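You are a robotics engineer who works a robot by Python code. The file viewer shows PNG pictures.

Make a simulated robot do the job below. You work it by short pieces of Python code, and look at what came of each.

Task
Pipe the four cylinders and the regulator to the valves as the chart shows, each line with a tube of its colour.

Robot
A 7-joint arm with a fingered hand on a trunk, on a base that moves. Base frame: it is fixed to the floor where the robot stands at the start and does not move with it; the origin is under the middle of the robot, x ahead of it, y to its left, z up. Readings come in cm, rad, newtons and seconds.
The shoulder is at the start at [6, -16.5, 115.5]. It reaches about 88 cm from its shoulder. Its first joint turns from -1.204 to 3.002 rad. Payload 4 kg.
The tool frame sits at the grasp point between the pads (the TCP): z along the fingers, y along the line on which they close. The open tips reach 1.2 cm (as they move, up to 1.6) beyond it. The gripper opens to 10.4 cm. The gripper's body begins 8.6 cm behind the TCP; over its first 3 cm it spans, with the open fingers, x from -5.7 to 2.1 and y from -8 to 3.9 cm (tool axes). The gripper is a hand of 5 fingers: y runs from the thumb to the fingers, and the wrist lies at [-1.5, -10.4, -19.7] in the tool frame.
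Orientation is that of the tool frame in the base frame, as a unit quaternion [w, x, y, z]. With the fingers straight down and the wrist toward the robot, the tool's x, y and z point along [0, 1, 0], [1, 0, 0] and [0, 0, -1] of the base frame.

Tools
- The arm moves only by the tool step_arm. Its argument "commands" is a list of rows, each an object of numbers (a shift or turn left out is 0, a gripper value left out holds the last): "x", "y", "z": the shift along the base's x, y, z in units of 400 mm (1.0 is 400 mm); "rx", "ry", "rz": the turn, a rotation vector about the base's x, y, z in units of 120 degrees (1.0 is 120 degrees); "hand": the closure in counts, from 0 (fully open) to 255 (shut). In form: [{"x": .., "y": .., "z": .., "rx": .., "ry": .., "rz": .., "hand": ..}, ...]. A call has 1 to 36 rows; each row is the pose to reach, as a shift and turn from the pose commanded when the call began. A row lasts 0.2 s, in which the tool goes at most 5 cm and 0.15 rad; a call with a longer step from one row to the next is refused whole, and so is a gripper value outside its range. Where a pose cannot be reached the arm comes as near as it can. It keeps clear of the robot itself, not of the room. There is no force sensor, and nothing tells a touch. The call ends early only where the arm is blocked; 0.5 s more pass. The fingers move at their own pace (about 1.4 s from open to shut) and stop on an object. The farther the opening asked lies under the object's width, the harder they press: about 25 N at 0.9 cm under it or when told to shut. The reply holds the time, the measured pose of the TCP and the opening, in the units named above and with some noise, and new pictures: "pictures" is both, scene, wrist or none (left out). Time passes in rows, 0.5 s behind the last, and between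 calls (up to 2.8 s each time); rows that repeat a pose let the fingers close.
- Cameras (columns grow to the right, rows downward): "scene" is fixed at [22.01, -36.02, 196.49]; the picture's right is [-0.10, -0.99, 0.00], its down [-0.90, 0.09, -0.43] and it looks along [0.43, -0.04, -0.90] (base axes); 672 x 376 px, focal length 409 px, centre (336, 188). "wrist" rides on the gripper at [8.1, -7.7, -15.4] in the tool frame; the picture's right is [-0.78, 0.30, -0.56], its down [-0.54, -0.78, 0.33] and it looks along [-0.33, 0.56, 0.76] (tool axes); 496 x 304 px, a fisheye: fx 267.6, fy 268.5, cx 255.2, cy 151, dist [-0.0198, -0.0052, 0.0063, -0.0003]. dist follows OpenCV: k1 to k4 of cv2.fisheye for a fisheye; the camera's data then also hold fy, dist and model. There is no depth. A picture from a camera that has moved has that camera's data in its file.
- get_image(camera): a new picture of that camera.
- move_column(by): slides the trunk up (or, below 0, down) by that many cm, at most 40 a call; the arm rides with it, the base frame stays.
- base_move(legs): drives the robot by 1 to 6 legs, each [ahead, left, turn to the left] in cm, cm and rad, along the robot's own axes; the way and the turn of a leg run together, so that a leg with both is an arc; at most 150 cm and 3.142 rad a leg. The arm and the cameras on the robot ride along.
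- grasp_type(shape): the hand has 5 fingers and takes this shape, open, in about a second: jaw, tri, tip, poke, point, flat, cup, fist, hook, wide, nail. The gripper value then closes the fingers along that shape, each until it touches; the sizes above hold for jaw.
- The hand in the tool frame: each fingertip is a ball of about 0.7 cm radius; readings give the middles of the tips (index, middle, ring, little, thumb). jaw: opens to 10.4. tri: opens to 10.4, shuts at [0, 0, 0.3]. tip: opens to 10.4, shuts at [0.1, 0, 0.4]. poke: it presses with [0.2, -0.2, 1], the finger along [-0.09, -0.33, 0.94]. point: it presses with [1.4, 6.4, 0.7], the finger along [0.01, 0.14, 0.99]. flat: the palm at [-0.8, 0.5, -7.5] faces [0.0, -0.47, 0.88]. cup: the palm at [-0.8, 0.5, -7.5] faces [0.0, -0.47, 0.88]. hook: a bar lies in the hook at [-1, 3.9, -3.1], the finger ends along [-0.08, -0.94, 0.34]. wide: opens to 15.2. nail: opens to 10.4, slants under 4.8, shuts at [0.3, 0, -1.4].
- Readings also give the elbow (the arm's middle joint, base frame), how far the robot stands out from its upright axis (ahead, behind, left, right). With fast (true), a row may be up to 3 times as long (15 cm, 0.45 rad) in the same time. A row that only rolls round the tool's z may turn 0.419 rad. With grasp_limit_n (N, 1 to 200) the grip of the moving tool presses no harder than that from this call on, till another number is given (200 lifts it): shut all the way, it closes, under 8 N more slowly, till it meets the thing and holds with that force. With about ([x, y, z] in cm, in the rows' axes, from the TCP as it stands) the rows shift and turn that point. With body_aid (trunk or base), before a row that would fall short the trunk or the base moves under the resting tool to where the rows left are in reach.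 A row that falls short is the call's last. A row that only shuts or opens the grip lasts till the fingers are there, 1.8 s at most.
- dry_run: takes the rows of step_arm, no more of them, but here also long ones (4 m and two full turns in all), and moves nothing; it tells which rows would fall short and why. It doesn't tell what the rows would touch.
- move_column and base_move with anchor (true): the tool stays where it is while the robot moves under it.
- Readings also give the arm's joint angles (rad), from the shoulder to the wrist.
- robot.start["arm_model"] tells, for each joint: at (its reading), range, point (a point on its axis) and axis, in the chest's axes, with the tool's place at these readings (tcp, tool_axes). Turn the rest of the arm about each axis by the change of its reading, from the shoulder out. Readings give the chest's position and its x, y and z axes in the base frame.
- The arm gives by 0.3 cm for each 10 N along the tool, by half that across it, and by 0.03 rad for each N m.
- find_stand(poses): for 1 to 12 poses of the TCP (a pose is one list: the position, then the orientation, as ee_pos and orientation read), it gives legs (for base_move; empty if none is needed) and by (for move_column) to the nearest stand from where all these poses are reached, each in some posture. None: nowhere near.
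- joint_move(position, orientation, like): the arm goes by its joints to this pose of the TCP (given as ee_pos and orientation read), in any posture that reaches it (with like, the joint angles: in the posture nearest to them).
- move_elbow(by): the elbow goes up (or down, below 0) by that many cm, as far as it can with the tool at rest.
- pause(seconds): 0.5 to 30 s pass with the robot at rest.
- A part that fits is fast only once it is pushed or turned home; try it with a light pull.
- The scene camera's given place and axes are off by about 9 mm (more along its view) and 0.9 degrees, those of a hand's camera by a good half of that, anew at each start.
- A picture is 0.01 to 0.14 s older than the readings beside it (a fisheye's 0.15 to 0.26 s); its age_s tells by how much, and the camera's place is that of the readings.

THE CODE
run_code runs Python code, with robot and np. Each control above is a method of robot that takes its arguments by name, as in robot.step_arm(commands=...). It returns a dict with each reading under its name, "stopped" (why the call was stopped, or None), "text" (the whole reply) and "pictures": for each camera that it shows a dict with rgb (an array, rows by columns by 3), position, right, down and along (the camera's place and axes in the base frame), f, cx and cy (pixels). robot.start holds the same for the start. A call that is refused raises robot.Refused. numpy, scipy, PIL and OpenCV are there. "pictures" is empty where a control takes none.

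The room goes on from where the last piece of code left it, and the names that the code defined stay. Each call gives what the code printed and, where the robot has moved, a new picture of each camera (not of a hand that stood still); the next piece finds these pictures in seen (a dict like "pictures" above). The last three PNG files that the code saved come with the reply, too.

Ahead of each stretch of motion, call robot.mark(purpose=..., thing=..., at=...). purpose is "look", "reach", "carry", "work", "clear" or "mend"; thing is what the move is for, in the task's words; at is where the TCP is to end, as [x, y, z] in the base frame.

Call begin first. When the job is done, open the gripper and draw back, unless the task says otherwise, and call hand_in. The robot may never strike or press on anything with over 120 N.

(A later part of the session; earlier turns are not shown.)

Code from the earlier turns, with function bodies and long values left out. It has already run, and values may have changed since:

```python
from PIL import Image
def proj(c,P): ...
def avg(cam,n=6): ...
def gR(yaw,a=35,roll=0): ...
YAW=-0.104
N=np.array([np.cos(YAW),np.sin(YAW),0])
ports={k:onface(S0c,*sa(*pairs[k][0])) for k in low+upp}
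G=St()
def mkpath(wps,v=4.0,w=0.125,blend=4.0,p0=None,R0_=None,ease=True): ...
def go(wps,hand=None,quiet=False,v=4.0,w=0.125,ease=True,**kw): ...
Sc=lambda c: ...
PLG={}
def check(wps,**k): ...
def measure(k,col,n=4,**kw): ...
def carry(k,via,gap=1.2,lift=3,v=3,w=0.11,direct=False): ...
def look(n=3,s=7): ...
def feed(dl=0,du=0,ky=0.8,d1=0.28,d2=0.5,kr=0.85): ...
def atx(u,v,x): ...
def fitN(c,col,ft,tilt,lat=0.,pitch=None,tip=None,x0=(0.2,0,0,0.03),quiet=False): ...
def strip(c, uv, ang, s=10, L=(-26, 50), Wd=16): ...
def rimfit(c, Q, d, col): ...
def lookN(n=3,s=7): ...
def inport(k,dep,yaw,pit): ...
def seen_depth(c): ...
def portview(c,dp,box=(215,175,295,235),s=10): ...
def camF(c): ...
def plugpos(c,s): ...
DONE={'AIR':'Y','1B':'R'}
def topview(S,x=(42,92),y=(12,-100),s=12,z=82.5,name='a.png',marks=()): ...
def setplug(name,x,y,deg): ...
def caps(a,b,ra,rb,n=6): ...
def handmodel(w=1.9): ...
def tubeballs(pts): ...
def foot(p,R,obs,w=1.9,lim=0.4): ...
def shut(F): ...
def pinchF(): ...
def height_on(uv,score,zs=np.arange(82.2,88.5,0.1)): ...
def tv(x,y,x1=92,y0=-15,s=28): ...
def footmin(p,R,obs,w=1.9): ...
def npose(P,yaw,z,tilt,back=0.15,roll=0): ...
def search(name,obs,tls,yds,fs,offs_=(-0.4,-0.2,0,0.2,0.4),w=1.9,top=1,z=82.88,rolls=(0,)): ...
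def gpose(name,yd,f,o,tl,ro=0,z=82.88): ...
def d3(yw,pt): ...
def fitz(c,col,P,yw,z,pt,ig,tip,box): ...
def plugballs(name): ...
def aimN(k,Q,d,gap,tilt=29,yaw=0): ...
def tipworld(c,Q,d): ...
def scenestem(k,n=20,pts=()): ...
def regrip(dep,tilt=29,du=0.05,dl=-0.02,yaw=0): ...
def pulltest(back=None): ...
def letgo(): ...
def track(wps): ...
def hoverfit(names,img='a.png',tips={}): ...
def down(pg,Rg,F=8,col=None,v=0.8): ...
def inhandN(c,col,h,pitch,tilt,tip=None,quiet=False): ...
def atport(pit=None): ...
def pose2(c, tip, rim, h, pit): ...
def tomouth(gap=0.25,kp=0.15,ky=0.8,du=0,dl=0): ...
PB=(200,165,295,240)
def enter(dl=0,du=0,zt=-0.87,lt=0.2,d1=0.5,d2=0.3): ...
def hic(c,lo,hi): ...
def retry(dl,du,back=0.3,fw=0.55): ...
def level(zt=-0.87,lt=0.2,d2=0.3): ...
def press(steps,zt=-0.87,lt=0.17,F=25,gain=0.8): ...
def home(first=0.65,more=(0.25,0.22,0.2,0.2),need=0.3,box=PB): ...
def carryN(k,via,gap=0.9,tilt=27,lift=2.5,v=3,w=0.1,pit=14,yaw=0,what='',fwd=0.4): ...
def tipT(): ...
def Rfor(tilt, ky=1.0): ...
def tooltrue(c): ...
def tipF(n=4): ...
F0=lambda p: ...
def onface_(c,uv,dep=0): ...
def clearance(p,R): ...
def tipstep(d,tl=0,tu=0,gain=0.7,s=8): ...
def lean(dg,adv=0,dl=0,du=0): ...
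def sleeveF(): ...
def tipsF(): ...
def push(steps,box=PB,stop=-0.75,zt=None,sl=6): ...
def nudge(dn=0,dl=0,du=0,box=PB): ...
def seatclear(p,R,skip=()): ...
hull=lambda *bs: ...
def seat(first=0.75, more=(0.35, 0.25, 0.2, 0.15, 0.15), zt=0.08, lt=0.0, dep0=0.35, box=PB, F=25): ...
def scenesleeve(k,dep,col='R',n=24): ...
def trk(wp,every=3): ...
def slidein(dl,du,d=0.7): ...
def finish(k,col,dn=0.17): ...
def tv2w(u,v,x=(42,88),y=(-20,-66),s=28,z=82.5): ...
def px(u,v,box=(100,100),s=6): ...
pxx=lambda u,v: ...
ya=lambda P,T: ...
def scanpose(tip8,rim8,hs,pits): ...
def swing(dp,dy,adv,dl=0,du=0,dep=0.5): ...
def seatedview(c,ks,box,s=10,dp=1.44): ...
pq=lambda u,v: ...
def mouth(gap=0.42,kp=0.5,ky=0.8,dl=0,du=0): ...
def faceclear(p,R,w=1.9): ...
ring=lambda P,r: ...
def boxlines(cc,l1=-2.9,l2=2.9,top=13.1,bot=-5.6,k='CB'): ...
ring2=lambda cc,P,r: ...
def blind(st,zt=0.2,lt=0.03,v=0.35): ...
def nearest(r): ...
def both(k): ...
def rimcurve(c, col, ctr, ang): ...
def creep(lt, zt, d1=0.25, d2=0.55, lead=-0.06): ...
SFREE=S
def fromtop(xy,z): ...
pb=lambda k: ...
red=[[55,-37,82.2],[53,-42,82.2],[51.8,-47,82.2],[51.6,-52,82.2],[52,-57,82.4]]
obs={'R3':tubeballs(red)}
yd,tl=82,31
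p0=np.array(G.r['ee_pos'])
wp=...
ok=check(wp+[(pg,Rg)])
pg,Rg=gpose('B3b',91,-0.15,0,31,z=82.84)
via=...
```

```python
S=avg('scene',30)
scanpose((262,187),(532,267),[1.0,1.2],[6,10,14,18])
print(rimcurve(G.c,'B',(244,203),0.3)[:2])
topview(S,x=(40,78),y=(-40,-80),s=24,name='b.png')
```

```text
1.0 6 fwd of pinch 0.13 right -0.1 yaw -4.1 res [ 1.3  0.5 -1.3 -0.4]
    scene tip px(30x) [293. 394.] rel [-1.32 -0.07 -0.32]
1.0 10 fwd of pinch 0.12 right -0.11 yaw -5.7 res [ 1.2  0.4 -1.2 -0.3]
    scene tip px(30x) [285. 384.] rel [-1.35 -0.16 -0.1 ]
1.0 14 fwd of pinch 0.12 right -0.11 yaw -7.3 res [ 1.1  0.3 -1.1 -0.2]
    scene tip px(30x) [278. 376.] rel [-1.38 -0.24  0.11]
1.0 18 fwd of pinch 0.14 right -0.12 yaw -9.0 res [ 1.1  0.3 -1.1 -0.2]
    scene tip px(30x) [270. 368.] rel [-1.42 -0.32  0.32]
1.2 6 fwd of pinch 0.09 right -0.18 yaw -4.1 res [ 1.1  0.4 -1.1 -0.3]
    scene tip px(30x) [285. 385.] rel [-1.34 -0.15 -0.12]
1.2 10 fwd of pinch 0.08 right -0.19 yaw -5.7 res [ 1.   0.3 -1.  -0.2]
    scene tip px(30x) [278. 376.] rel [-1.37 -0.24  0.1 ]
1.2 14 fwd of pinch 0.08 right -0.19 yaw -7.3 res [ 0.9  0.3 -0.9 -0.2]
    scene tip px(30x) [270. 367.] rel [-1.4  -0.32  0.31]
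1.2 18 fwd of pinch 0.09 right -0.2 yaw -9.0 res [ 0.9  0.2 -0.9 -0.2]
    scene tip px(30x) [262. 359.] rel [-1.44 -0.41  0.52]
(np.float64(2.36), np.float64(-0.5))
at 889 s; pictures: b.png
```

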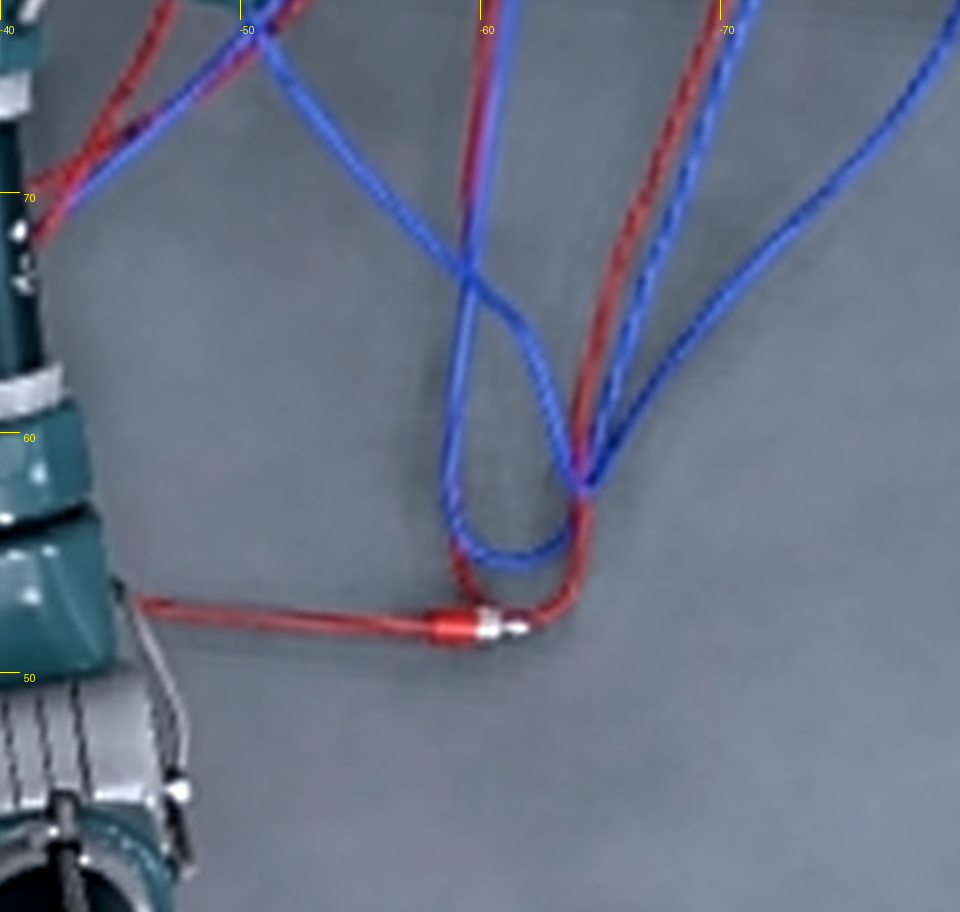

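```python
G.pit=13;G.h=1.1;G.Q,G.d=pose2(G.c,*G.tr,G.h,G.pit)
mouth(gap=0.48,kp=0.4,ky=0.8,dl=0.0,du=0.0);print(camF(G.c))
def ratio(k,n=50):
    S1=avg('scene',n);u=proj(Sc(S1),ports[k]).round().astype(int);g=S1['rgb'].astype(float).mean(2);g0=SFREE['rgb'].astype(float).mean(2)
    sl=np.s_[u[1]-3:u[1]+5,u[0]-4:u[0]+5];r=np.median((g/g0)[u[1]-4:u[1]-1,u[0]-3:u[0]+4])
    print('rows from',u[1]-3,'cols from',u[0]-4,'scale',round(r,2));print(np.round(g[sl]).astype(int));print(np.round((g-r*g0)[sl]).astype(int))
ratio('2A')
```

```text
fwd of pinch 0.1 right -0.15 yaw -6.9 res [ 1.   0.3 -1.  -0.2]
tip->port: ahead,right,up [ 1.38  0.26 -0.16]  axis yaw(right),pitch deg [-4.72  8.57]
gap 0.63 err [0.23 0.01 0.  ] shift [ 0.24 -0.09  0.78] tcpF [-2.93  0.22 -1.39] depth -0.25
cols from 348 rows from 143 port at [352.51 145.18]
[[ 22  20  36  54  40  46  60  53  28  20  24]
 [ 20  21  55  99 109 108 108  67  27  21  24]
 [ 29  38  85  85  50  49  88  93  43  20  21]
 [ 74  63  71  95  75  70  85  57  31  24  26]
 [ 66  64  64  68  66  66  70  69  73  63  63]
 [ 67  67  67  67  67  67  67  68  68  67  68]
 [ 70  70  70  70  70  70  69  70  69  68  69]]
port 2A score 8 px off [ 0.33 -1.73]
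tip->port: ahead,right,up [ 0.46  0.06 -0.17]  axis yaw(right),pitch deg [-1.05  5.6 ]
[-3.29  0.03 -0.02]
[-1.97 -6.84 16.52]
rows from 142 cols from 349 scale 0.61
[[ 35  91 117  67  89 135 141  77  27]
 [ 20  36  54  40  46  59  53  28  20]
 [ 21  55  99 109 108 107  67  27  21]
 [ 38  84  85  50  49  88  92  43  20]
 [ 63  72  95  75  70  84  57  30  24]
 [ 64  64  68  66  66  69  68  73  63]
 [ 67  67  67  67  67  67  68  68  67]
 [ 70  70  70  70  70  70  69  69  69]]
[[ -2  -3   2   0   1   9   9   2   0]
 [ -2  -3  -2  -5  -3   0   1  -1  -1]
 [ -4  -3  -2  -6   0   1  -1  -1  -1]
 [ -3  -6  -8  -9  -9  -7  -3  -4  -3]
 [ 37  10  -9 -18 -26 -16  -5   3   2]
 [ 42  39  27  27  26  28  43  51  39]
 [ 43  45  46  46  46  46  46  44  43]
 [ 49  50  50  50  50  50  47  46  45]]
at 890 s; pictures: scene, wrist, a.png, b.png
```

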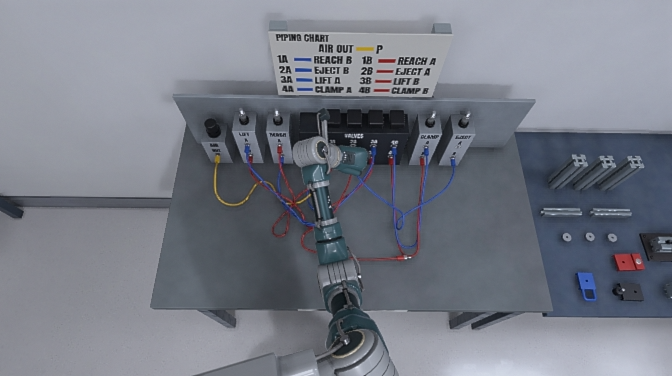

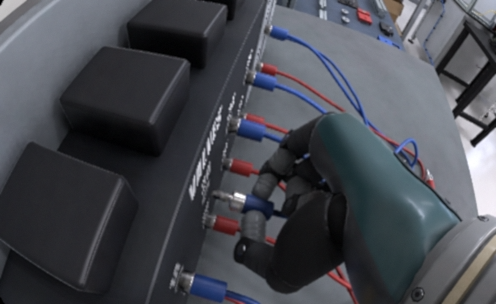

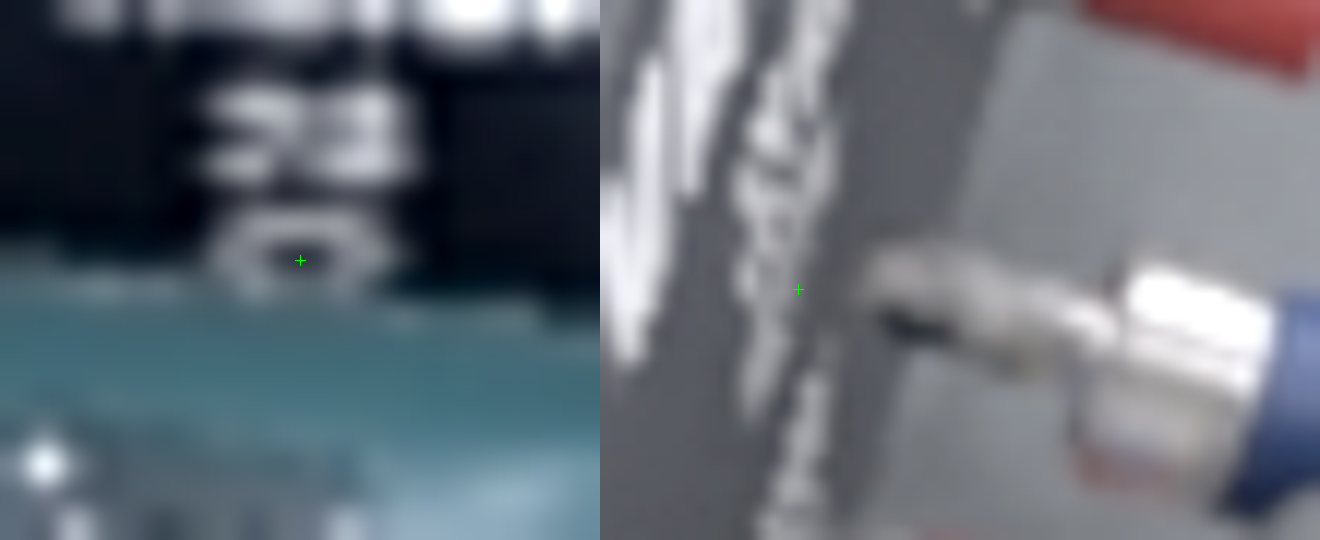

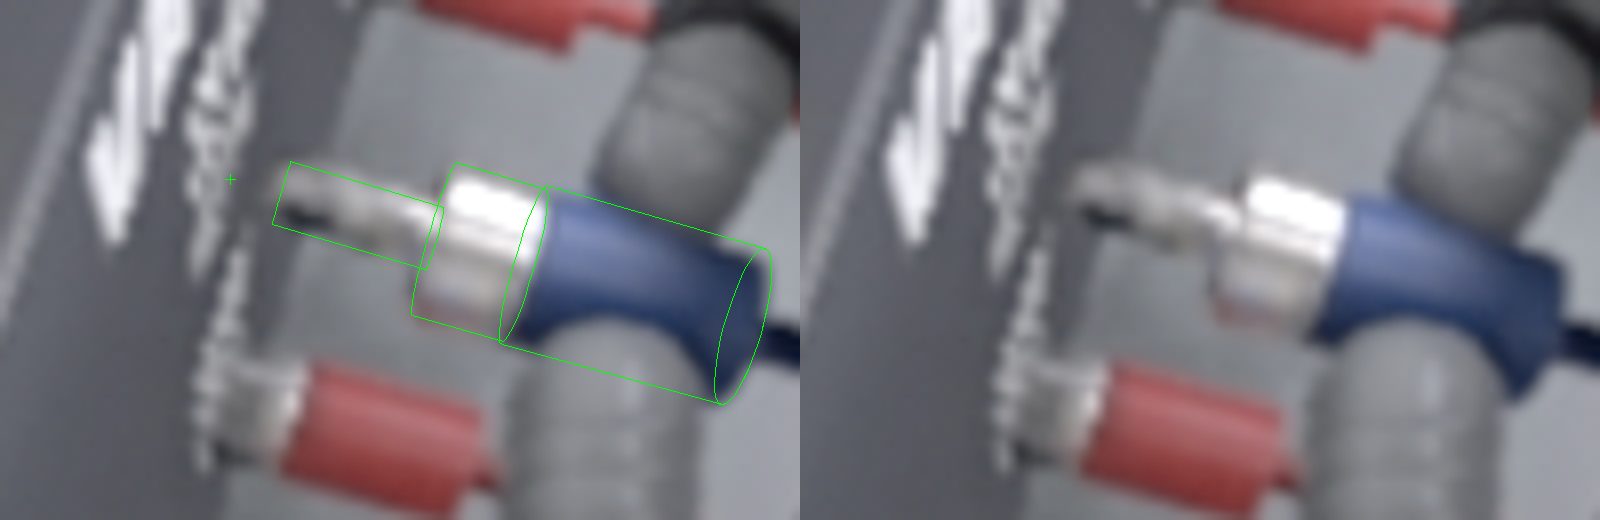

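```python
creep(0.06,-0.1,d1=0.3,d2=0.65,lead=-0.03)
```

```text
at the mouth [-3.01 -0.13 -0.07]
gap 0.6 err [0.03 0.11 0.  ] shift [ 1.97  1.03 -2.  ] tcpF [-2.17  0.45 -1.49] depth 0.38
tips [-2.53  0.26 -0.12] advance 0.78 [0.5, 0.87, -1.34] [0.18, -1.33, -1.5]
at 893 s; pictures: scene, wrist, a.png, b.png
```

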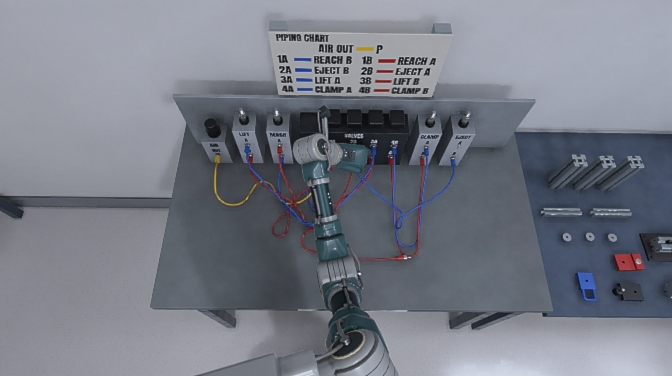

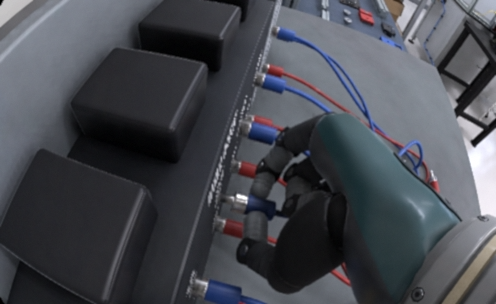

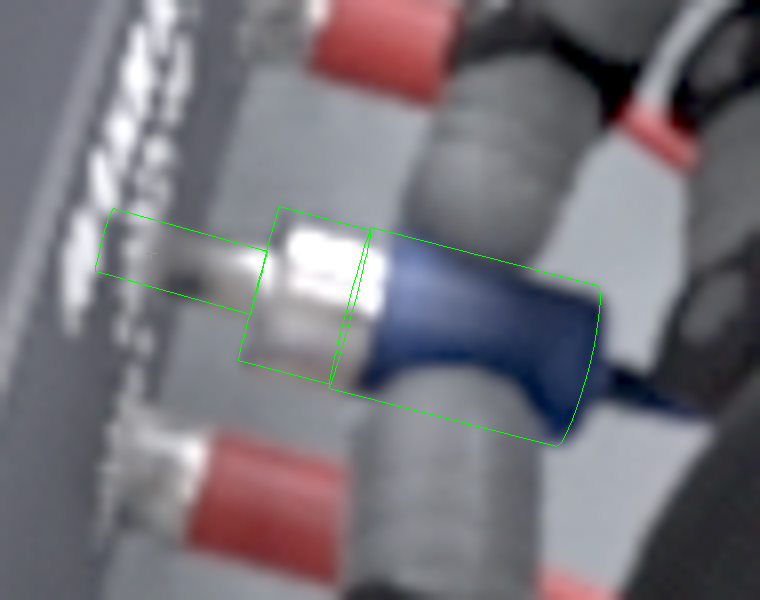

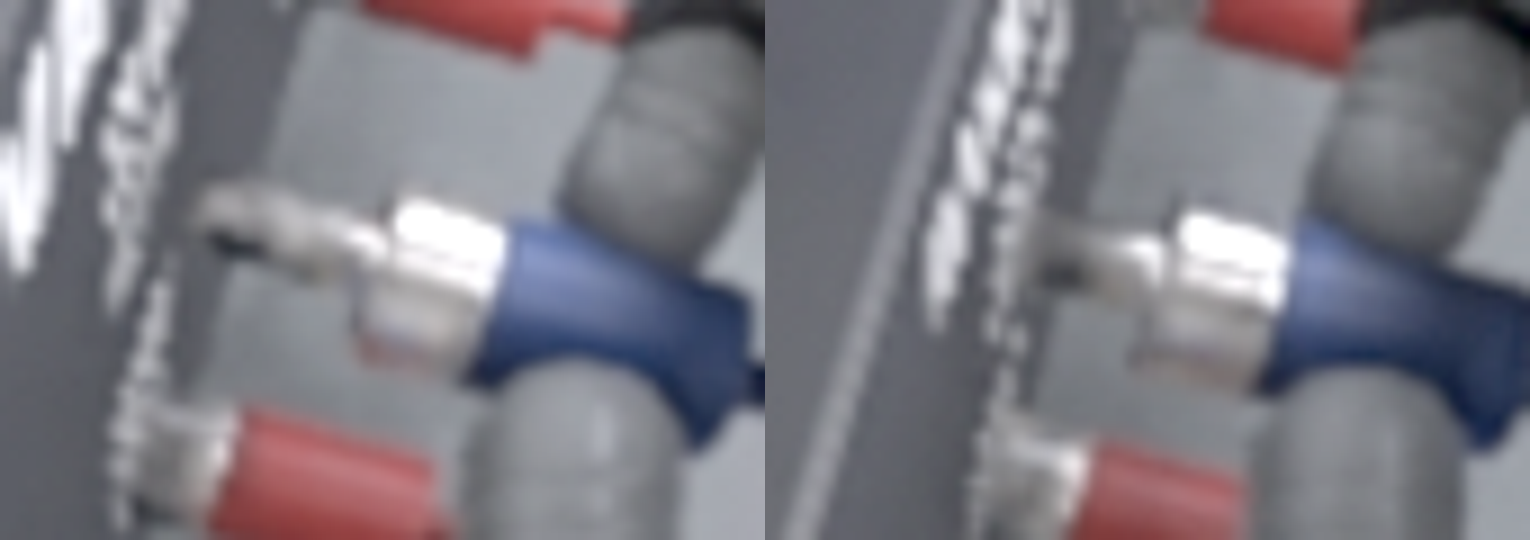

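```python
im=nudge(dn=0.3,dl=-0.08,du=0.35)
Image.fromarray(np.hstack([im,portview(G.c,0.6,PB,8)[0]])).save('a.png')
```

```text
gap 0.59 err [-0.09  0.04 -0.23] shift [ 0.53  0.43 -1.38] tcpF [-2.    0.3  -1.37] depth 0.66
   advance 1.25 tips [-2.35  0.11 -0.  ] [0.5, 0.87, -1.34] [0.18, -1.33, -1.5]
at 895 s; pictures: scene, wrist, a.png
```

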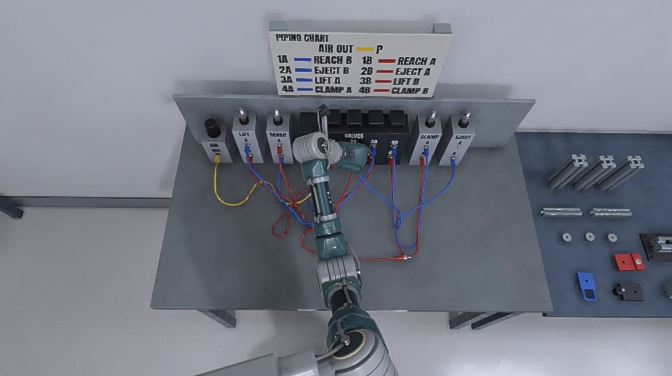

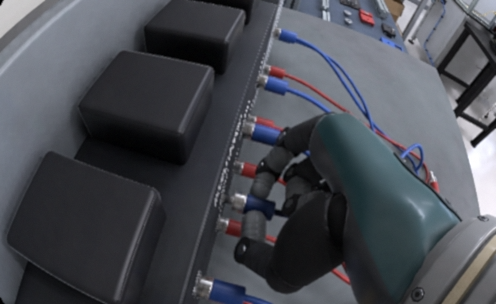

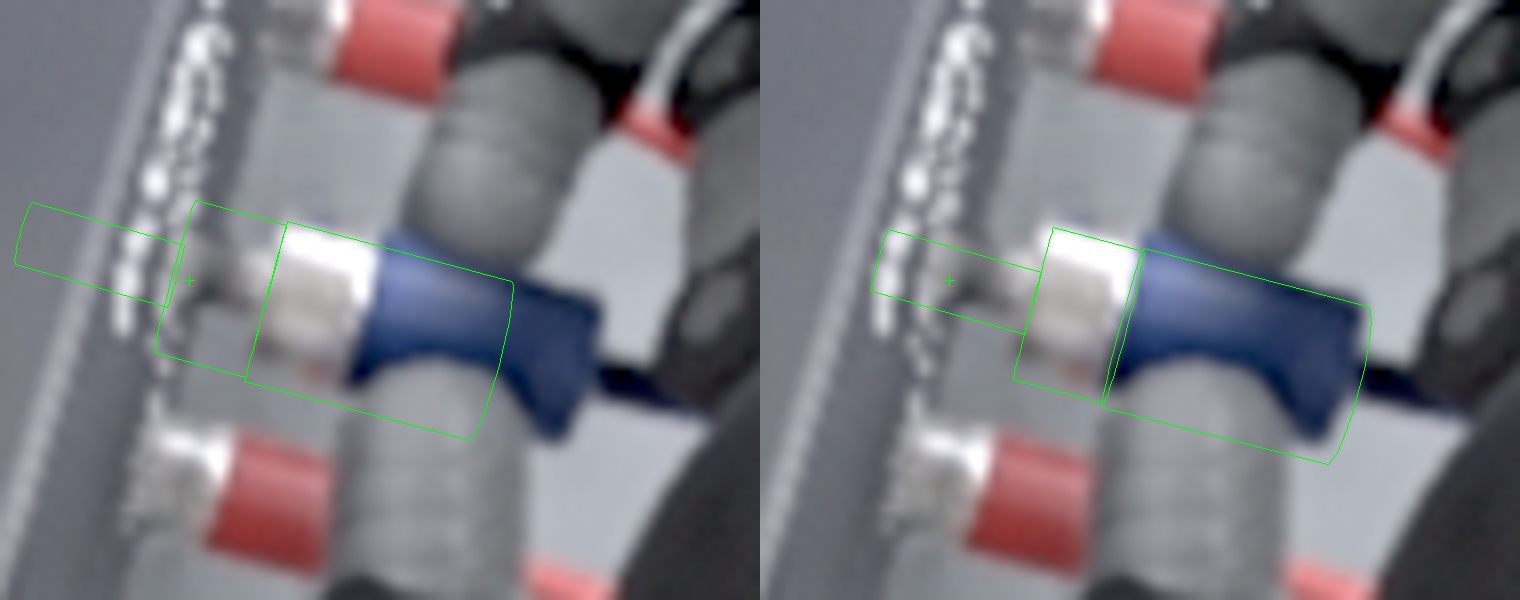

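```python
ims=seat(first=0.65,more=(0.35,0.25,0.15),zt=0.25,lt=0.1,dep0=0.68)
```

```text
gap 0.56 err [-0.27 -0.2  -0.04] shift [ 1.38  0.7  -2.12] tcpF [-1.53  0.18 -1.12] depth 1.07
   depth 0.95 tips [-1.88 -0.01  0.25]
gap 0.57 err [-0.08 -0.11 -0.05] shift [ 2.15  1.07 -1.84] tcpF [-0.99  0.33 -1.13] depth 1.55
   depth 1.24 tips [-1.35  0.14  0.24]
gap 0.57 err [-0.43 -0.16 -0.2 ] shift [ 2.35  1.17 -1.8 ] tcpF [-1.09  0.26 -1.28] depth 1.44
   depth 1.3 tips [-1.45  0.07  0.09]
gap 0.58 err [-0.54 -0.16 -0.28] shift [ 2.74  1.3  -2.  ] tcpF [-1.05  0.28 -1.26] depth 1.46
   depth 1.43 tips [-1.4   0.09  0.11]
at 900 s; pictures: scene, wrist, a.png
```

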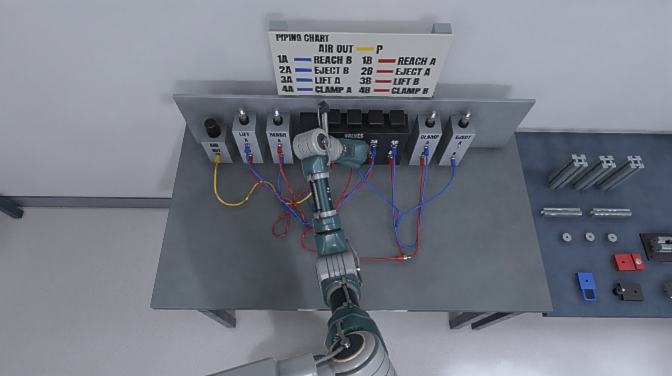

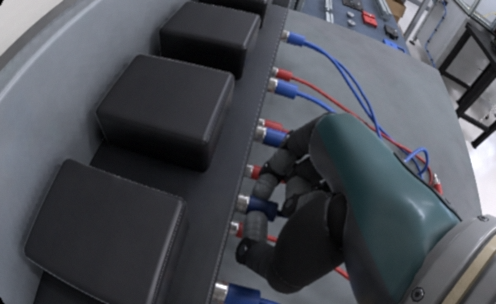

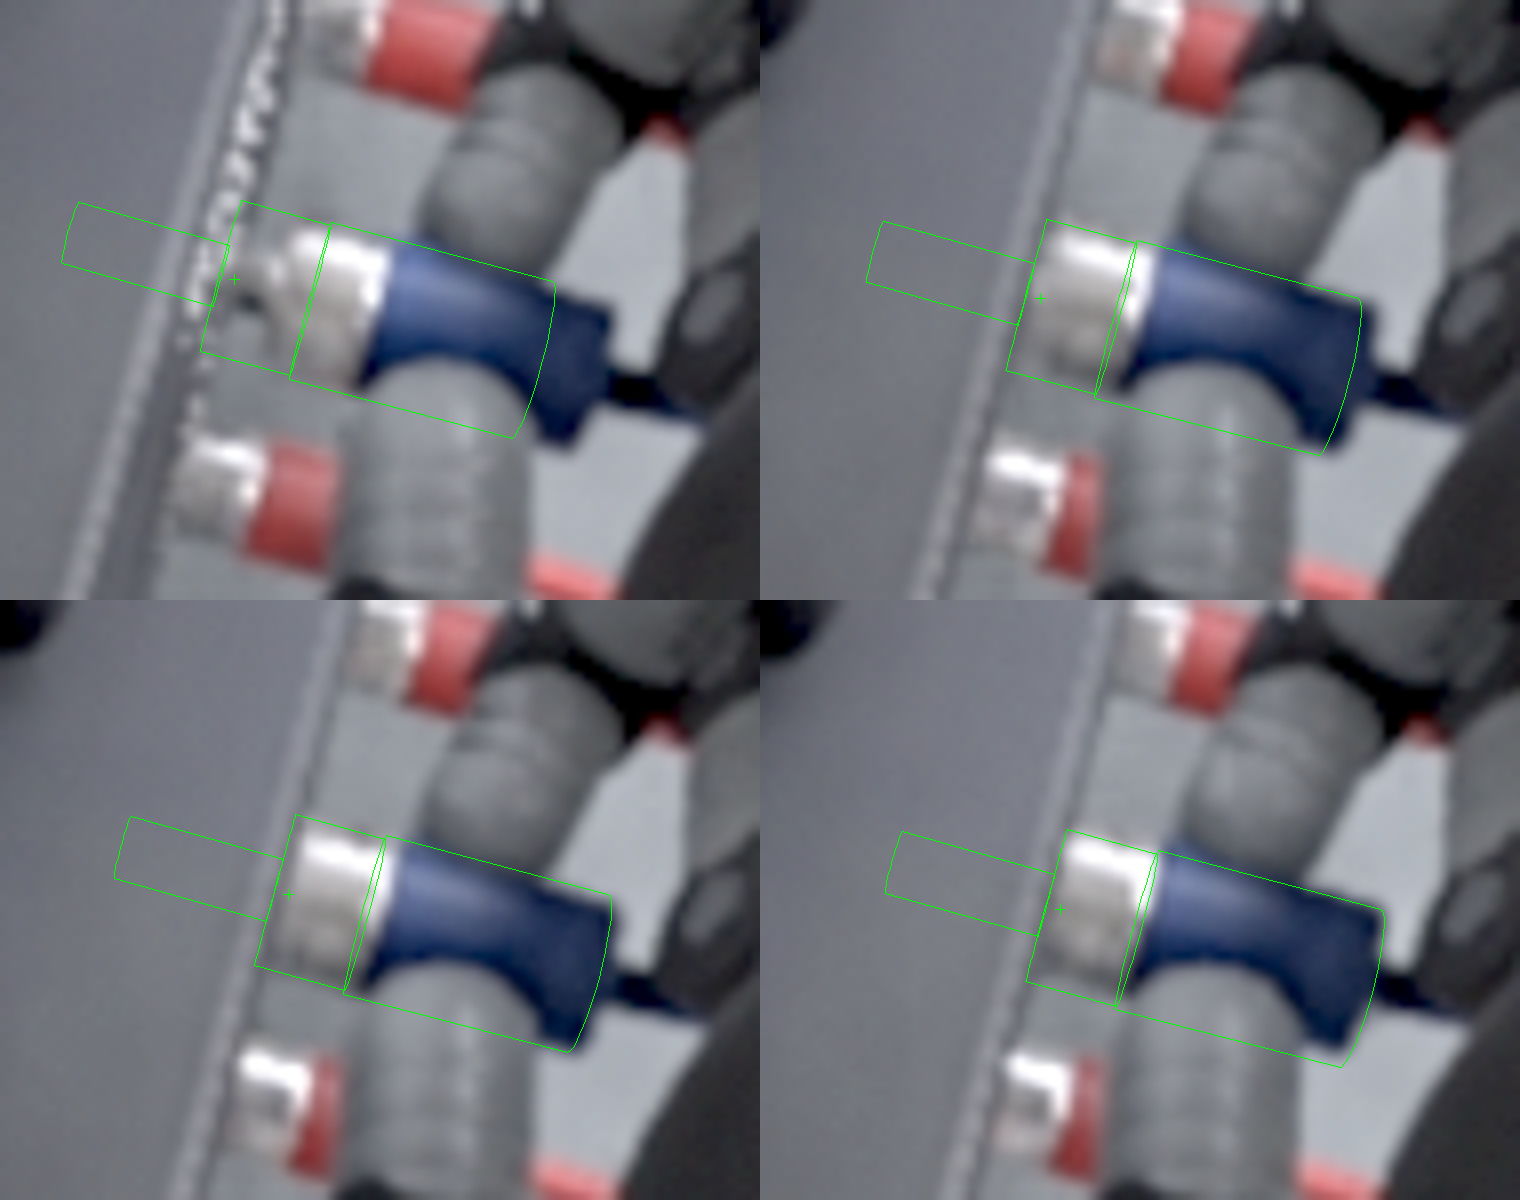

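```python
im,mv=pulltest(1.15);print(tipsF())
if mv>-0.25 and G.e[0]>0.2:DONE['2A']='B'
print(DONE)
Image.fromarray(seatedview(G.c,['2A','2B','3B','3A'],(200,115,300,250),7)).save('a.png')
S=avg('scene',40);topview(S,x=(44,66),y=(-48,-72),s=42,name='b.png')
```

```text
gap 0.5 err [ 0.24 -0.05 -0.08] shift [-2.23  0.65 -1.81] tcpF [-1.42  0.39 -1.06] depth 1.44
plug moved under the pull -0.06
[-1.77  0.19  0.31]
{'AIR': 'Y', '1B': 'R', 'P': 'Y', 'RB': 'B', '1A': 'B', 'RA': 'R', '3B': 'R', 'LB': 'R', 'LA': 'B', '3A': 'B', '4B': 'R', 'CB': 'R', '4A': 'B', 'CA': 'B', '2B': 'R', 'EB': 'B', '2A': 'B'}
at 901 s; pictures: scene, wrist, a.png, b.png
```

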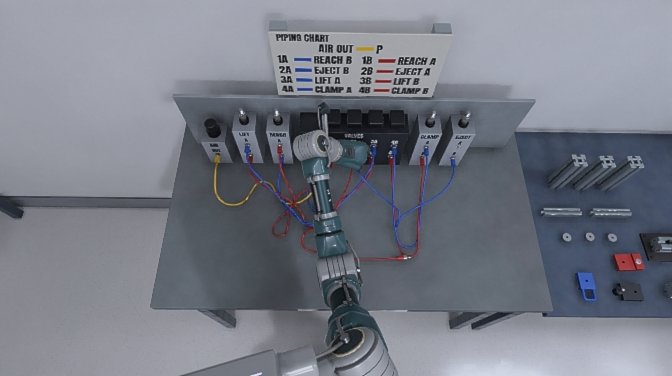

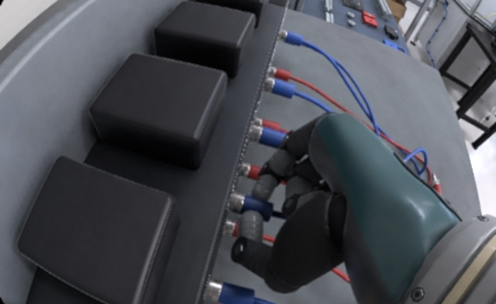

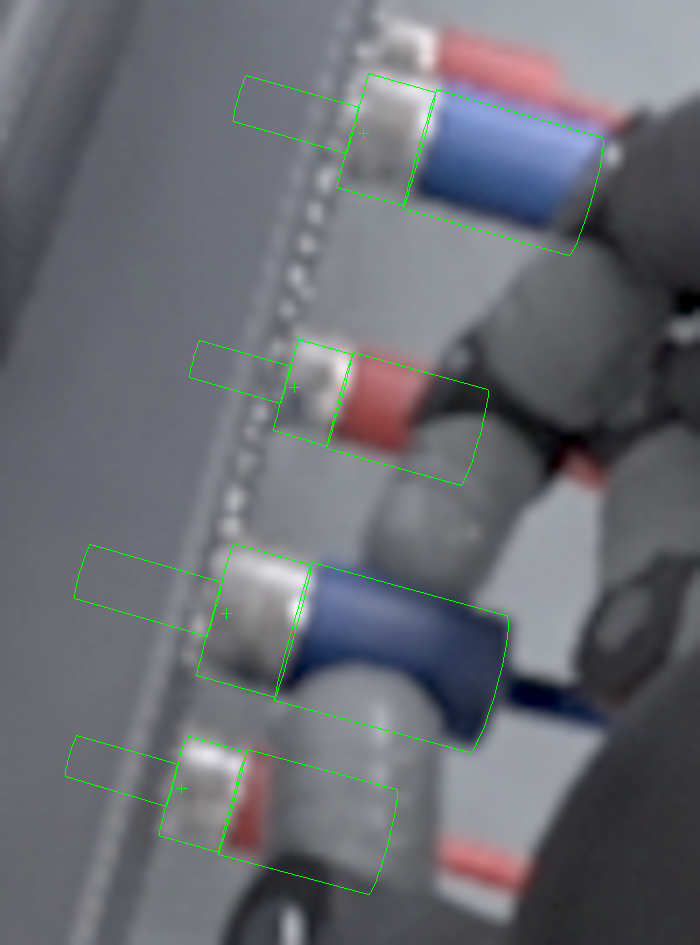

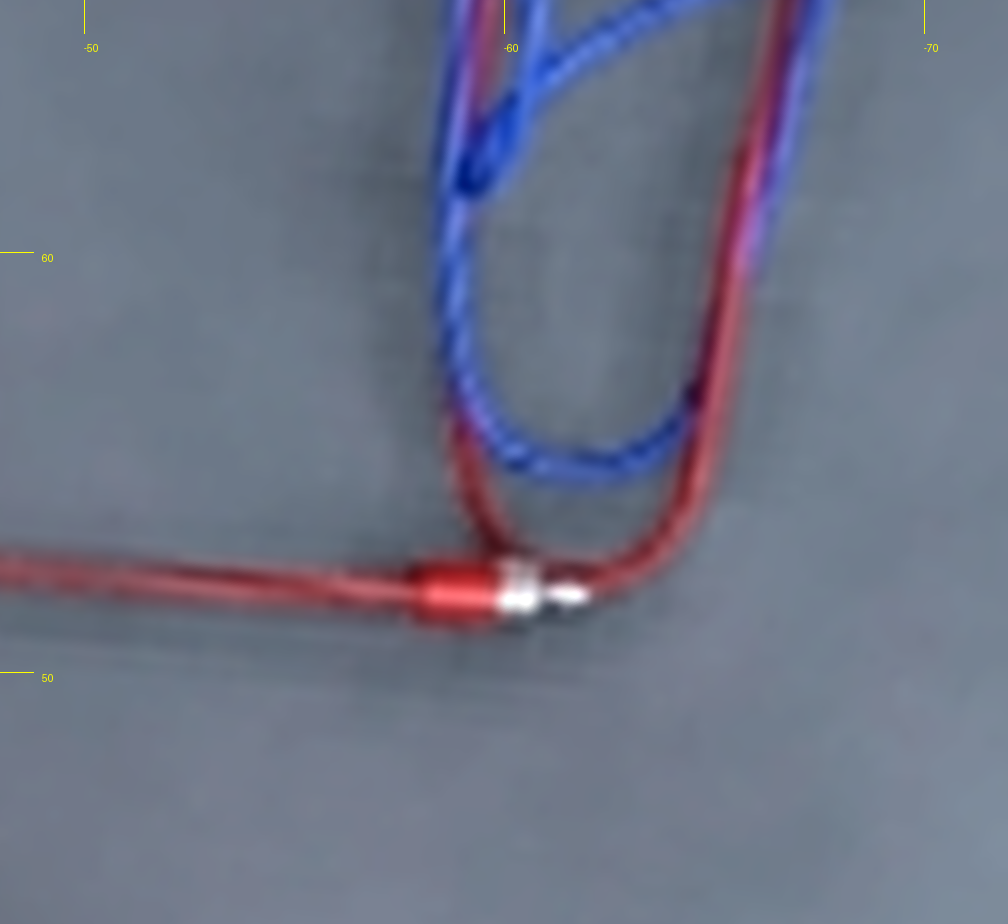

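```python
setplug('R3a',51.8,-58.9,-90)
red4=[[60,-58.9,82.2],[56,-58.9,82.2],[54.2,-59.3,82.2],[53,-60.0,82.2],[52.3,-61.3,82.2],[52.5,-63,82.2],[54,-64.4,82.2],[57,-65,82.5]]
blue4=[[62,-58.6,83.3],[58,-58.8,82.8],[56.2,-59.3,82.5],[55,-61,82.2],[55,-63,82.2]]
obs={'R4':tubeballs(red4),'B4':tubeballs(blue4)}
for yd in (-90,-84,-78,-72):
    print(yd,foot(*gpose('R3a',yd,-0.35,0,31,z=82.82),obs,lim=0.6))
yd,tl=-80,31
pg,Rg=gpose('R3a',yd,-0.35,0,tl,z=82.82)
p0=np.array(G.r['ee_pos'])
wp=[(p0+[0,0,2.3]-1.7*N,G.R,1.4),(p0+[0,0,3.2]-8*N,gR(YAW-0.2,27),3),(np.array([57,-52,90.5]),gR(np.radians(-58),30),3),(pg+[-0.3,0.8,4],Rg,2.5),(pg+[0,0,1.5],Rg,1.5)]
ok=check(wp+[(pg,Rg)]);trk(wp+[(pg,Rg)],3);print(min(seatclear(*a) for a in mkpath(wp)[2:]))
if ok:
    letgo()
    robot.mark(purpose='reach',thing='red tube plug for port EJECT A',at=pg.tolist())
    if go(wp):hoverfit(['R3a'])
```

```text
-90 [(0.11, 'thumb', 'R4'), (0.57, 'little', 'bench')]
-84 [(0.23, 'thumb', 'R4'), (0.57, 'little', 'bench')]
-78 [(0.33, 'thumb', 'R4'), (0.57, 'little', 'bench')]
-72 [(0.44, 'thumb', 'R4'), (0.57, 'little', 'bench')]
18 rows, clearance 1.2 every row is in reach
0 [ 0.6   0.25  0.28  1.38 -0.72 -1.77  1.78] [ 44.5 -39.4  97.8] 0.0
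3 [ 0.52  0.22  0.27  1.61 -0.78 -1.92  1.75] [ 42.2 -39.2  96. ] 0.0
6 [ 0.42  0.04  0.38  1.79 -1.05 -2.01  1.83] [ 37.4 -35.3  93.5] 0.0
9 [ 0.38 -0.15  0.56  1.89 -1.29 -2.01  1.97] [ 33.1 -30.5  92.9] 0.0
12 [ 0.37 -0.2   0.75  1.88 -1.33 -2.01  2.16] [ 31.9 -29.6  92.8] 0.0
15 [ 0.36 -0.17  0.91  1.8  -1.27 -1.99  2.32] [ 32.2 -31.   92.5] 0.0
17 [ 0.35 -0.17  0.93  1.73 -1.23 -1.94  2.39] [ 31.8 -31.2  92.3] 0.0
(1.22, '2A')
t 907.6 pos [52.02, -59.28, 82.88] gap 2.31 stopped None q [0.326, -0.133, 0.881, 1.759, -1.211, -2.007, 2.367] elbow [32.03, -32.81, 91.83] chestz 123.63
  err [ 0.2  -0.13 -0.1 ] 0.004
R3a moved by [ 0.1  -0.04] -2.0 -> [ 51.9  -58.94] -92
at 908 s; pictures: scene, wrist, a.png
```

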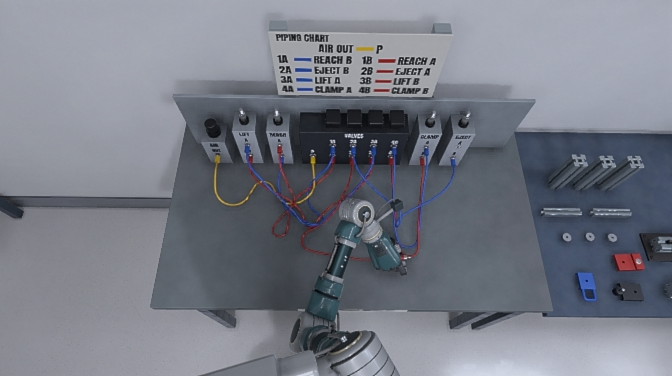

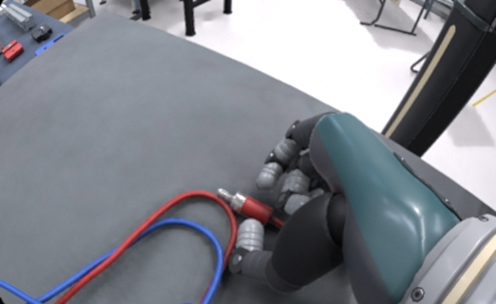

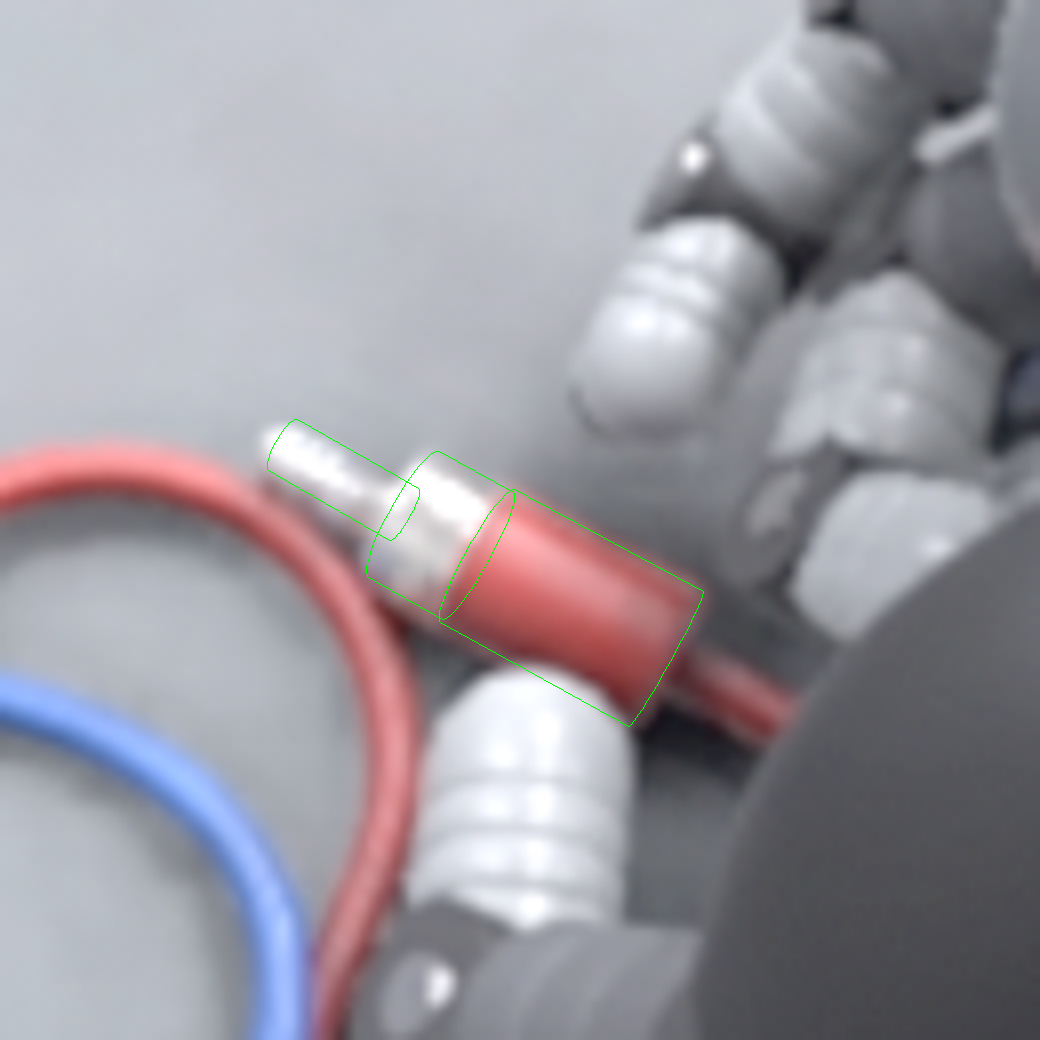

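```python
PLG['R3a']=G.fit['R3a']
pg,Rg=gpose('R3a',-82,-0.35,0,31,z=82.85)
down(pg,Rg,15)
```

```text
down: err [ 0.08 -0.01 -0.02] tips [82.71, 82.91] [[0.18, 1.93, -1.31], [-0.87, -0.46, -4.69]]
gap 0.74 [82.86, 82.91] [0.27, 0.96, -1.44] [0.16, -1.31, -1.56]
at 912 s; pictures: scene, wrist, a.png
```

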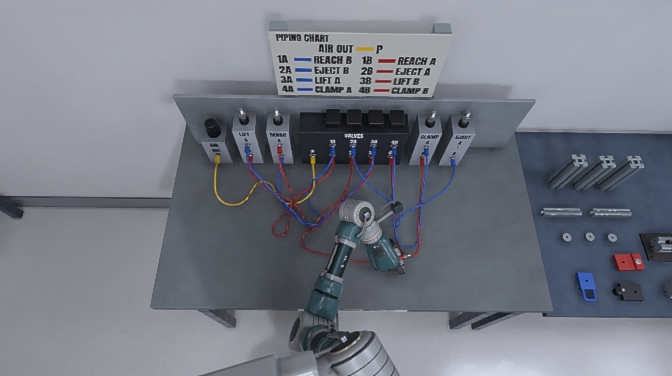

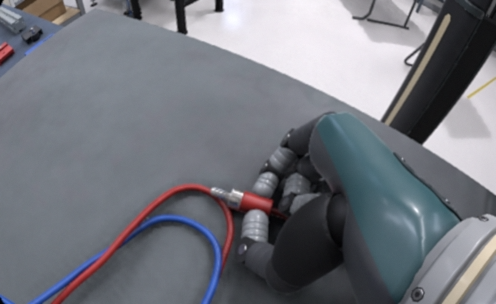

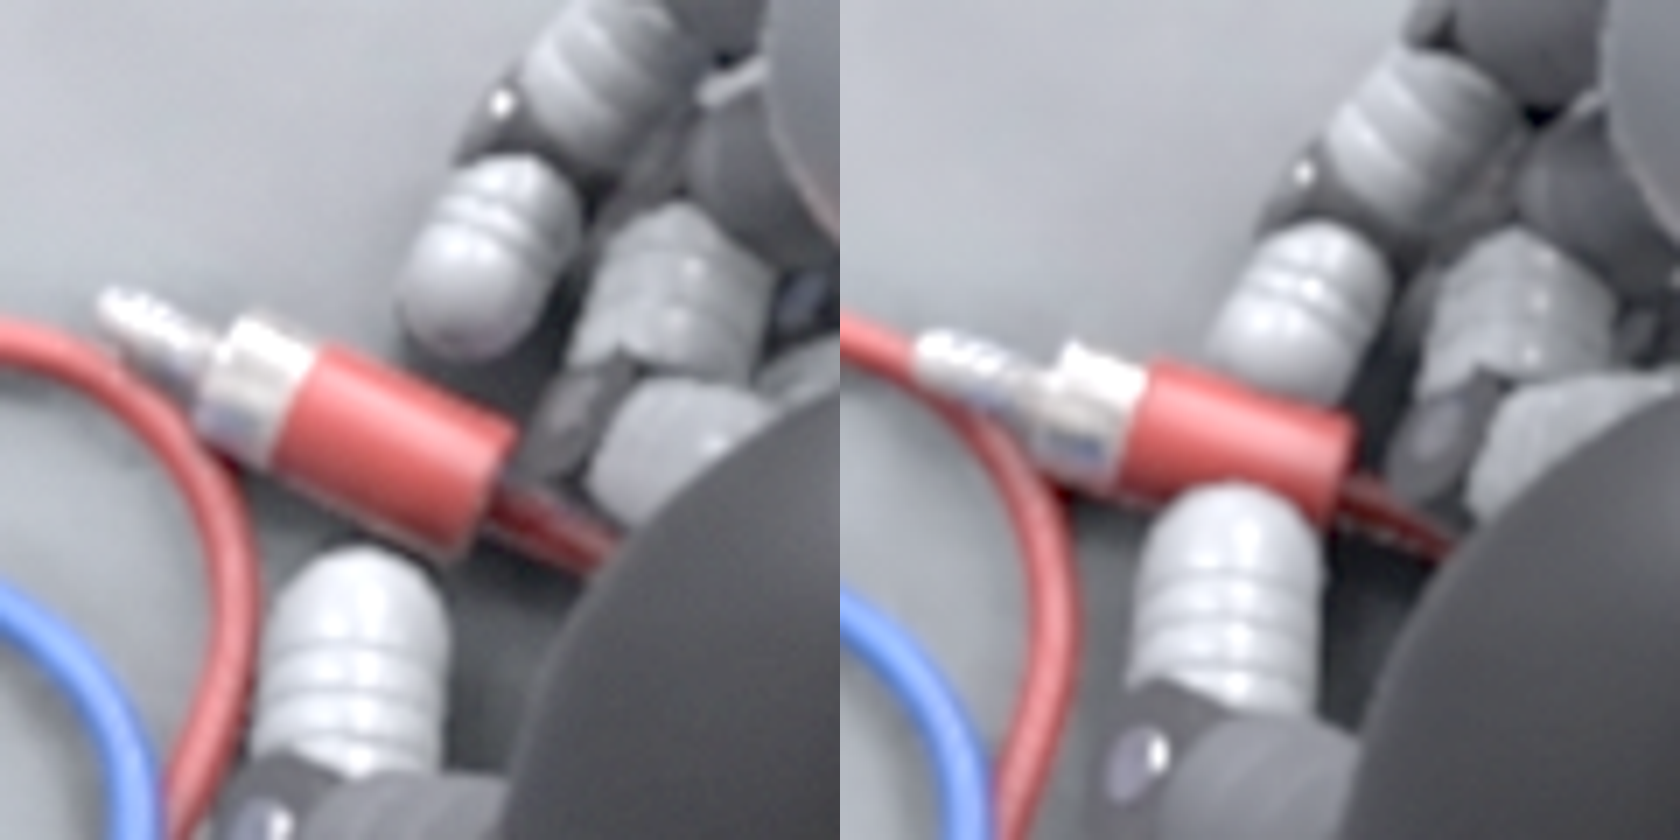

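```python
G.col='R';G.h=1.05
via=[(G.p+[0,-0.3,2.2],G.R,1.4),(np.array([53,-66,88.8]),gR(np.radians(-68),30),3),(np.array([59.5,-75,92.3]),gR(np.radians(-40),30),3),(np.array([68,-78,93]),gR(np.radians(-14),30),3)]
print(carryN('EA',via,gap=1.1,tilt=29,lift=0,v=3,w=0.11,pit=11,yaw=-1,what='red',fwd=0.3))
print(tipsF(),camF(G.c))
```

```text
20 rows, clearance 1.0 every row is in reach
lowest elbow [ 33.2 -38.1  91.5]
t 915.8 pos [76.89, -78.71, 92.17] gap 0.78 stopped None q [0.396, 0.499, 0.932, 1.381, -0.456, -1.307, 1.265] elbow [41.82, -51.0, 97.19] chestz 123.56
  err [ 0.28 -0.05  0.04] 0.004
gap 0.78 [0.27, 0.96, -1.44] [0.16, -1.31, -1.56] elbow [41.82, -51.0, 97.19]
in hand: fwd of pinch 0.31 right -0.06 yaw -0.5 pitch 11 cost 16.5
port EA score 27 px off [-0.73 -3.  ]
tip->port: ahead,right,up [ 1.07 -0.1   0.1 ]  axis yaw(right),pitch deg [0.89 6.89]
cols from 452 rows from 145 port at [457.46 146.53]
[[ 91  92  96  95  88  85  97 100  84  96  95]
 [ 88  90  92  90 103  76  68 100 111  92  94]
 [ 86  87  82 100  97  67  79  99  77  90  92]
 [ 88  89  89  89  79  77  86  90  90  92  92]
 [ 87  88  89  89  85  87  87  87  91  90  88]
 [ 86  90  91  89  89  73  60  78  88  89  89]
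 [ 84  88  91  89  88  71  62  83  86  87  87]]
True
[-4.18  0.04 -0.07] [-4.18 -6.91 16.34]
at 916 s; pictures: scene, wrist, a.png, b.png
```

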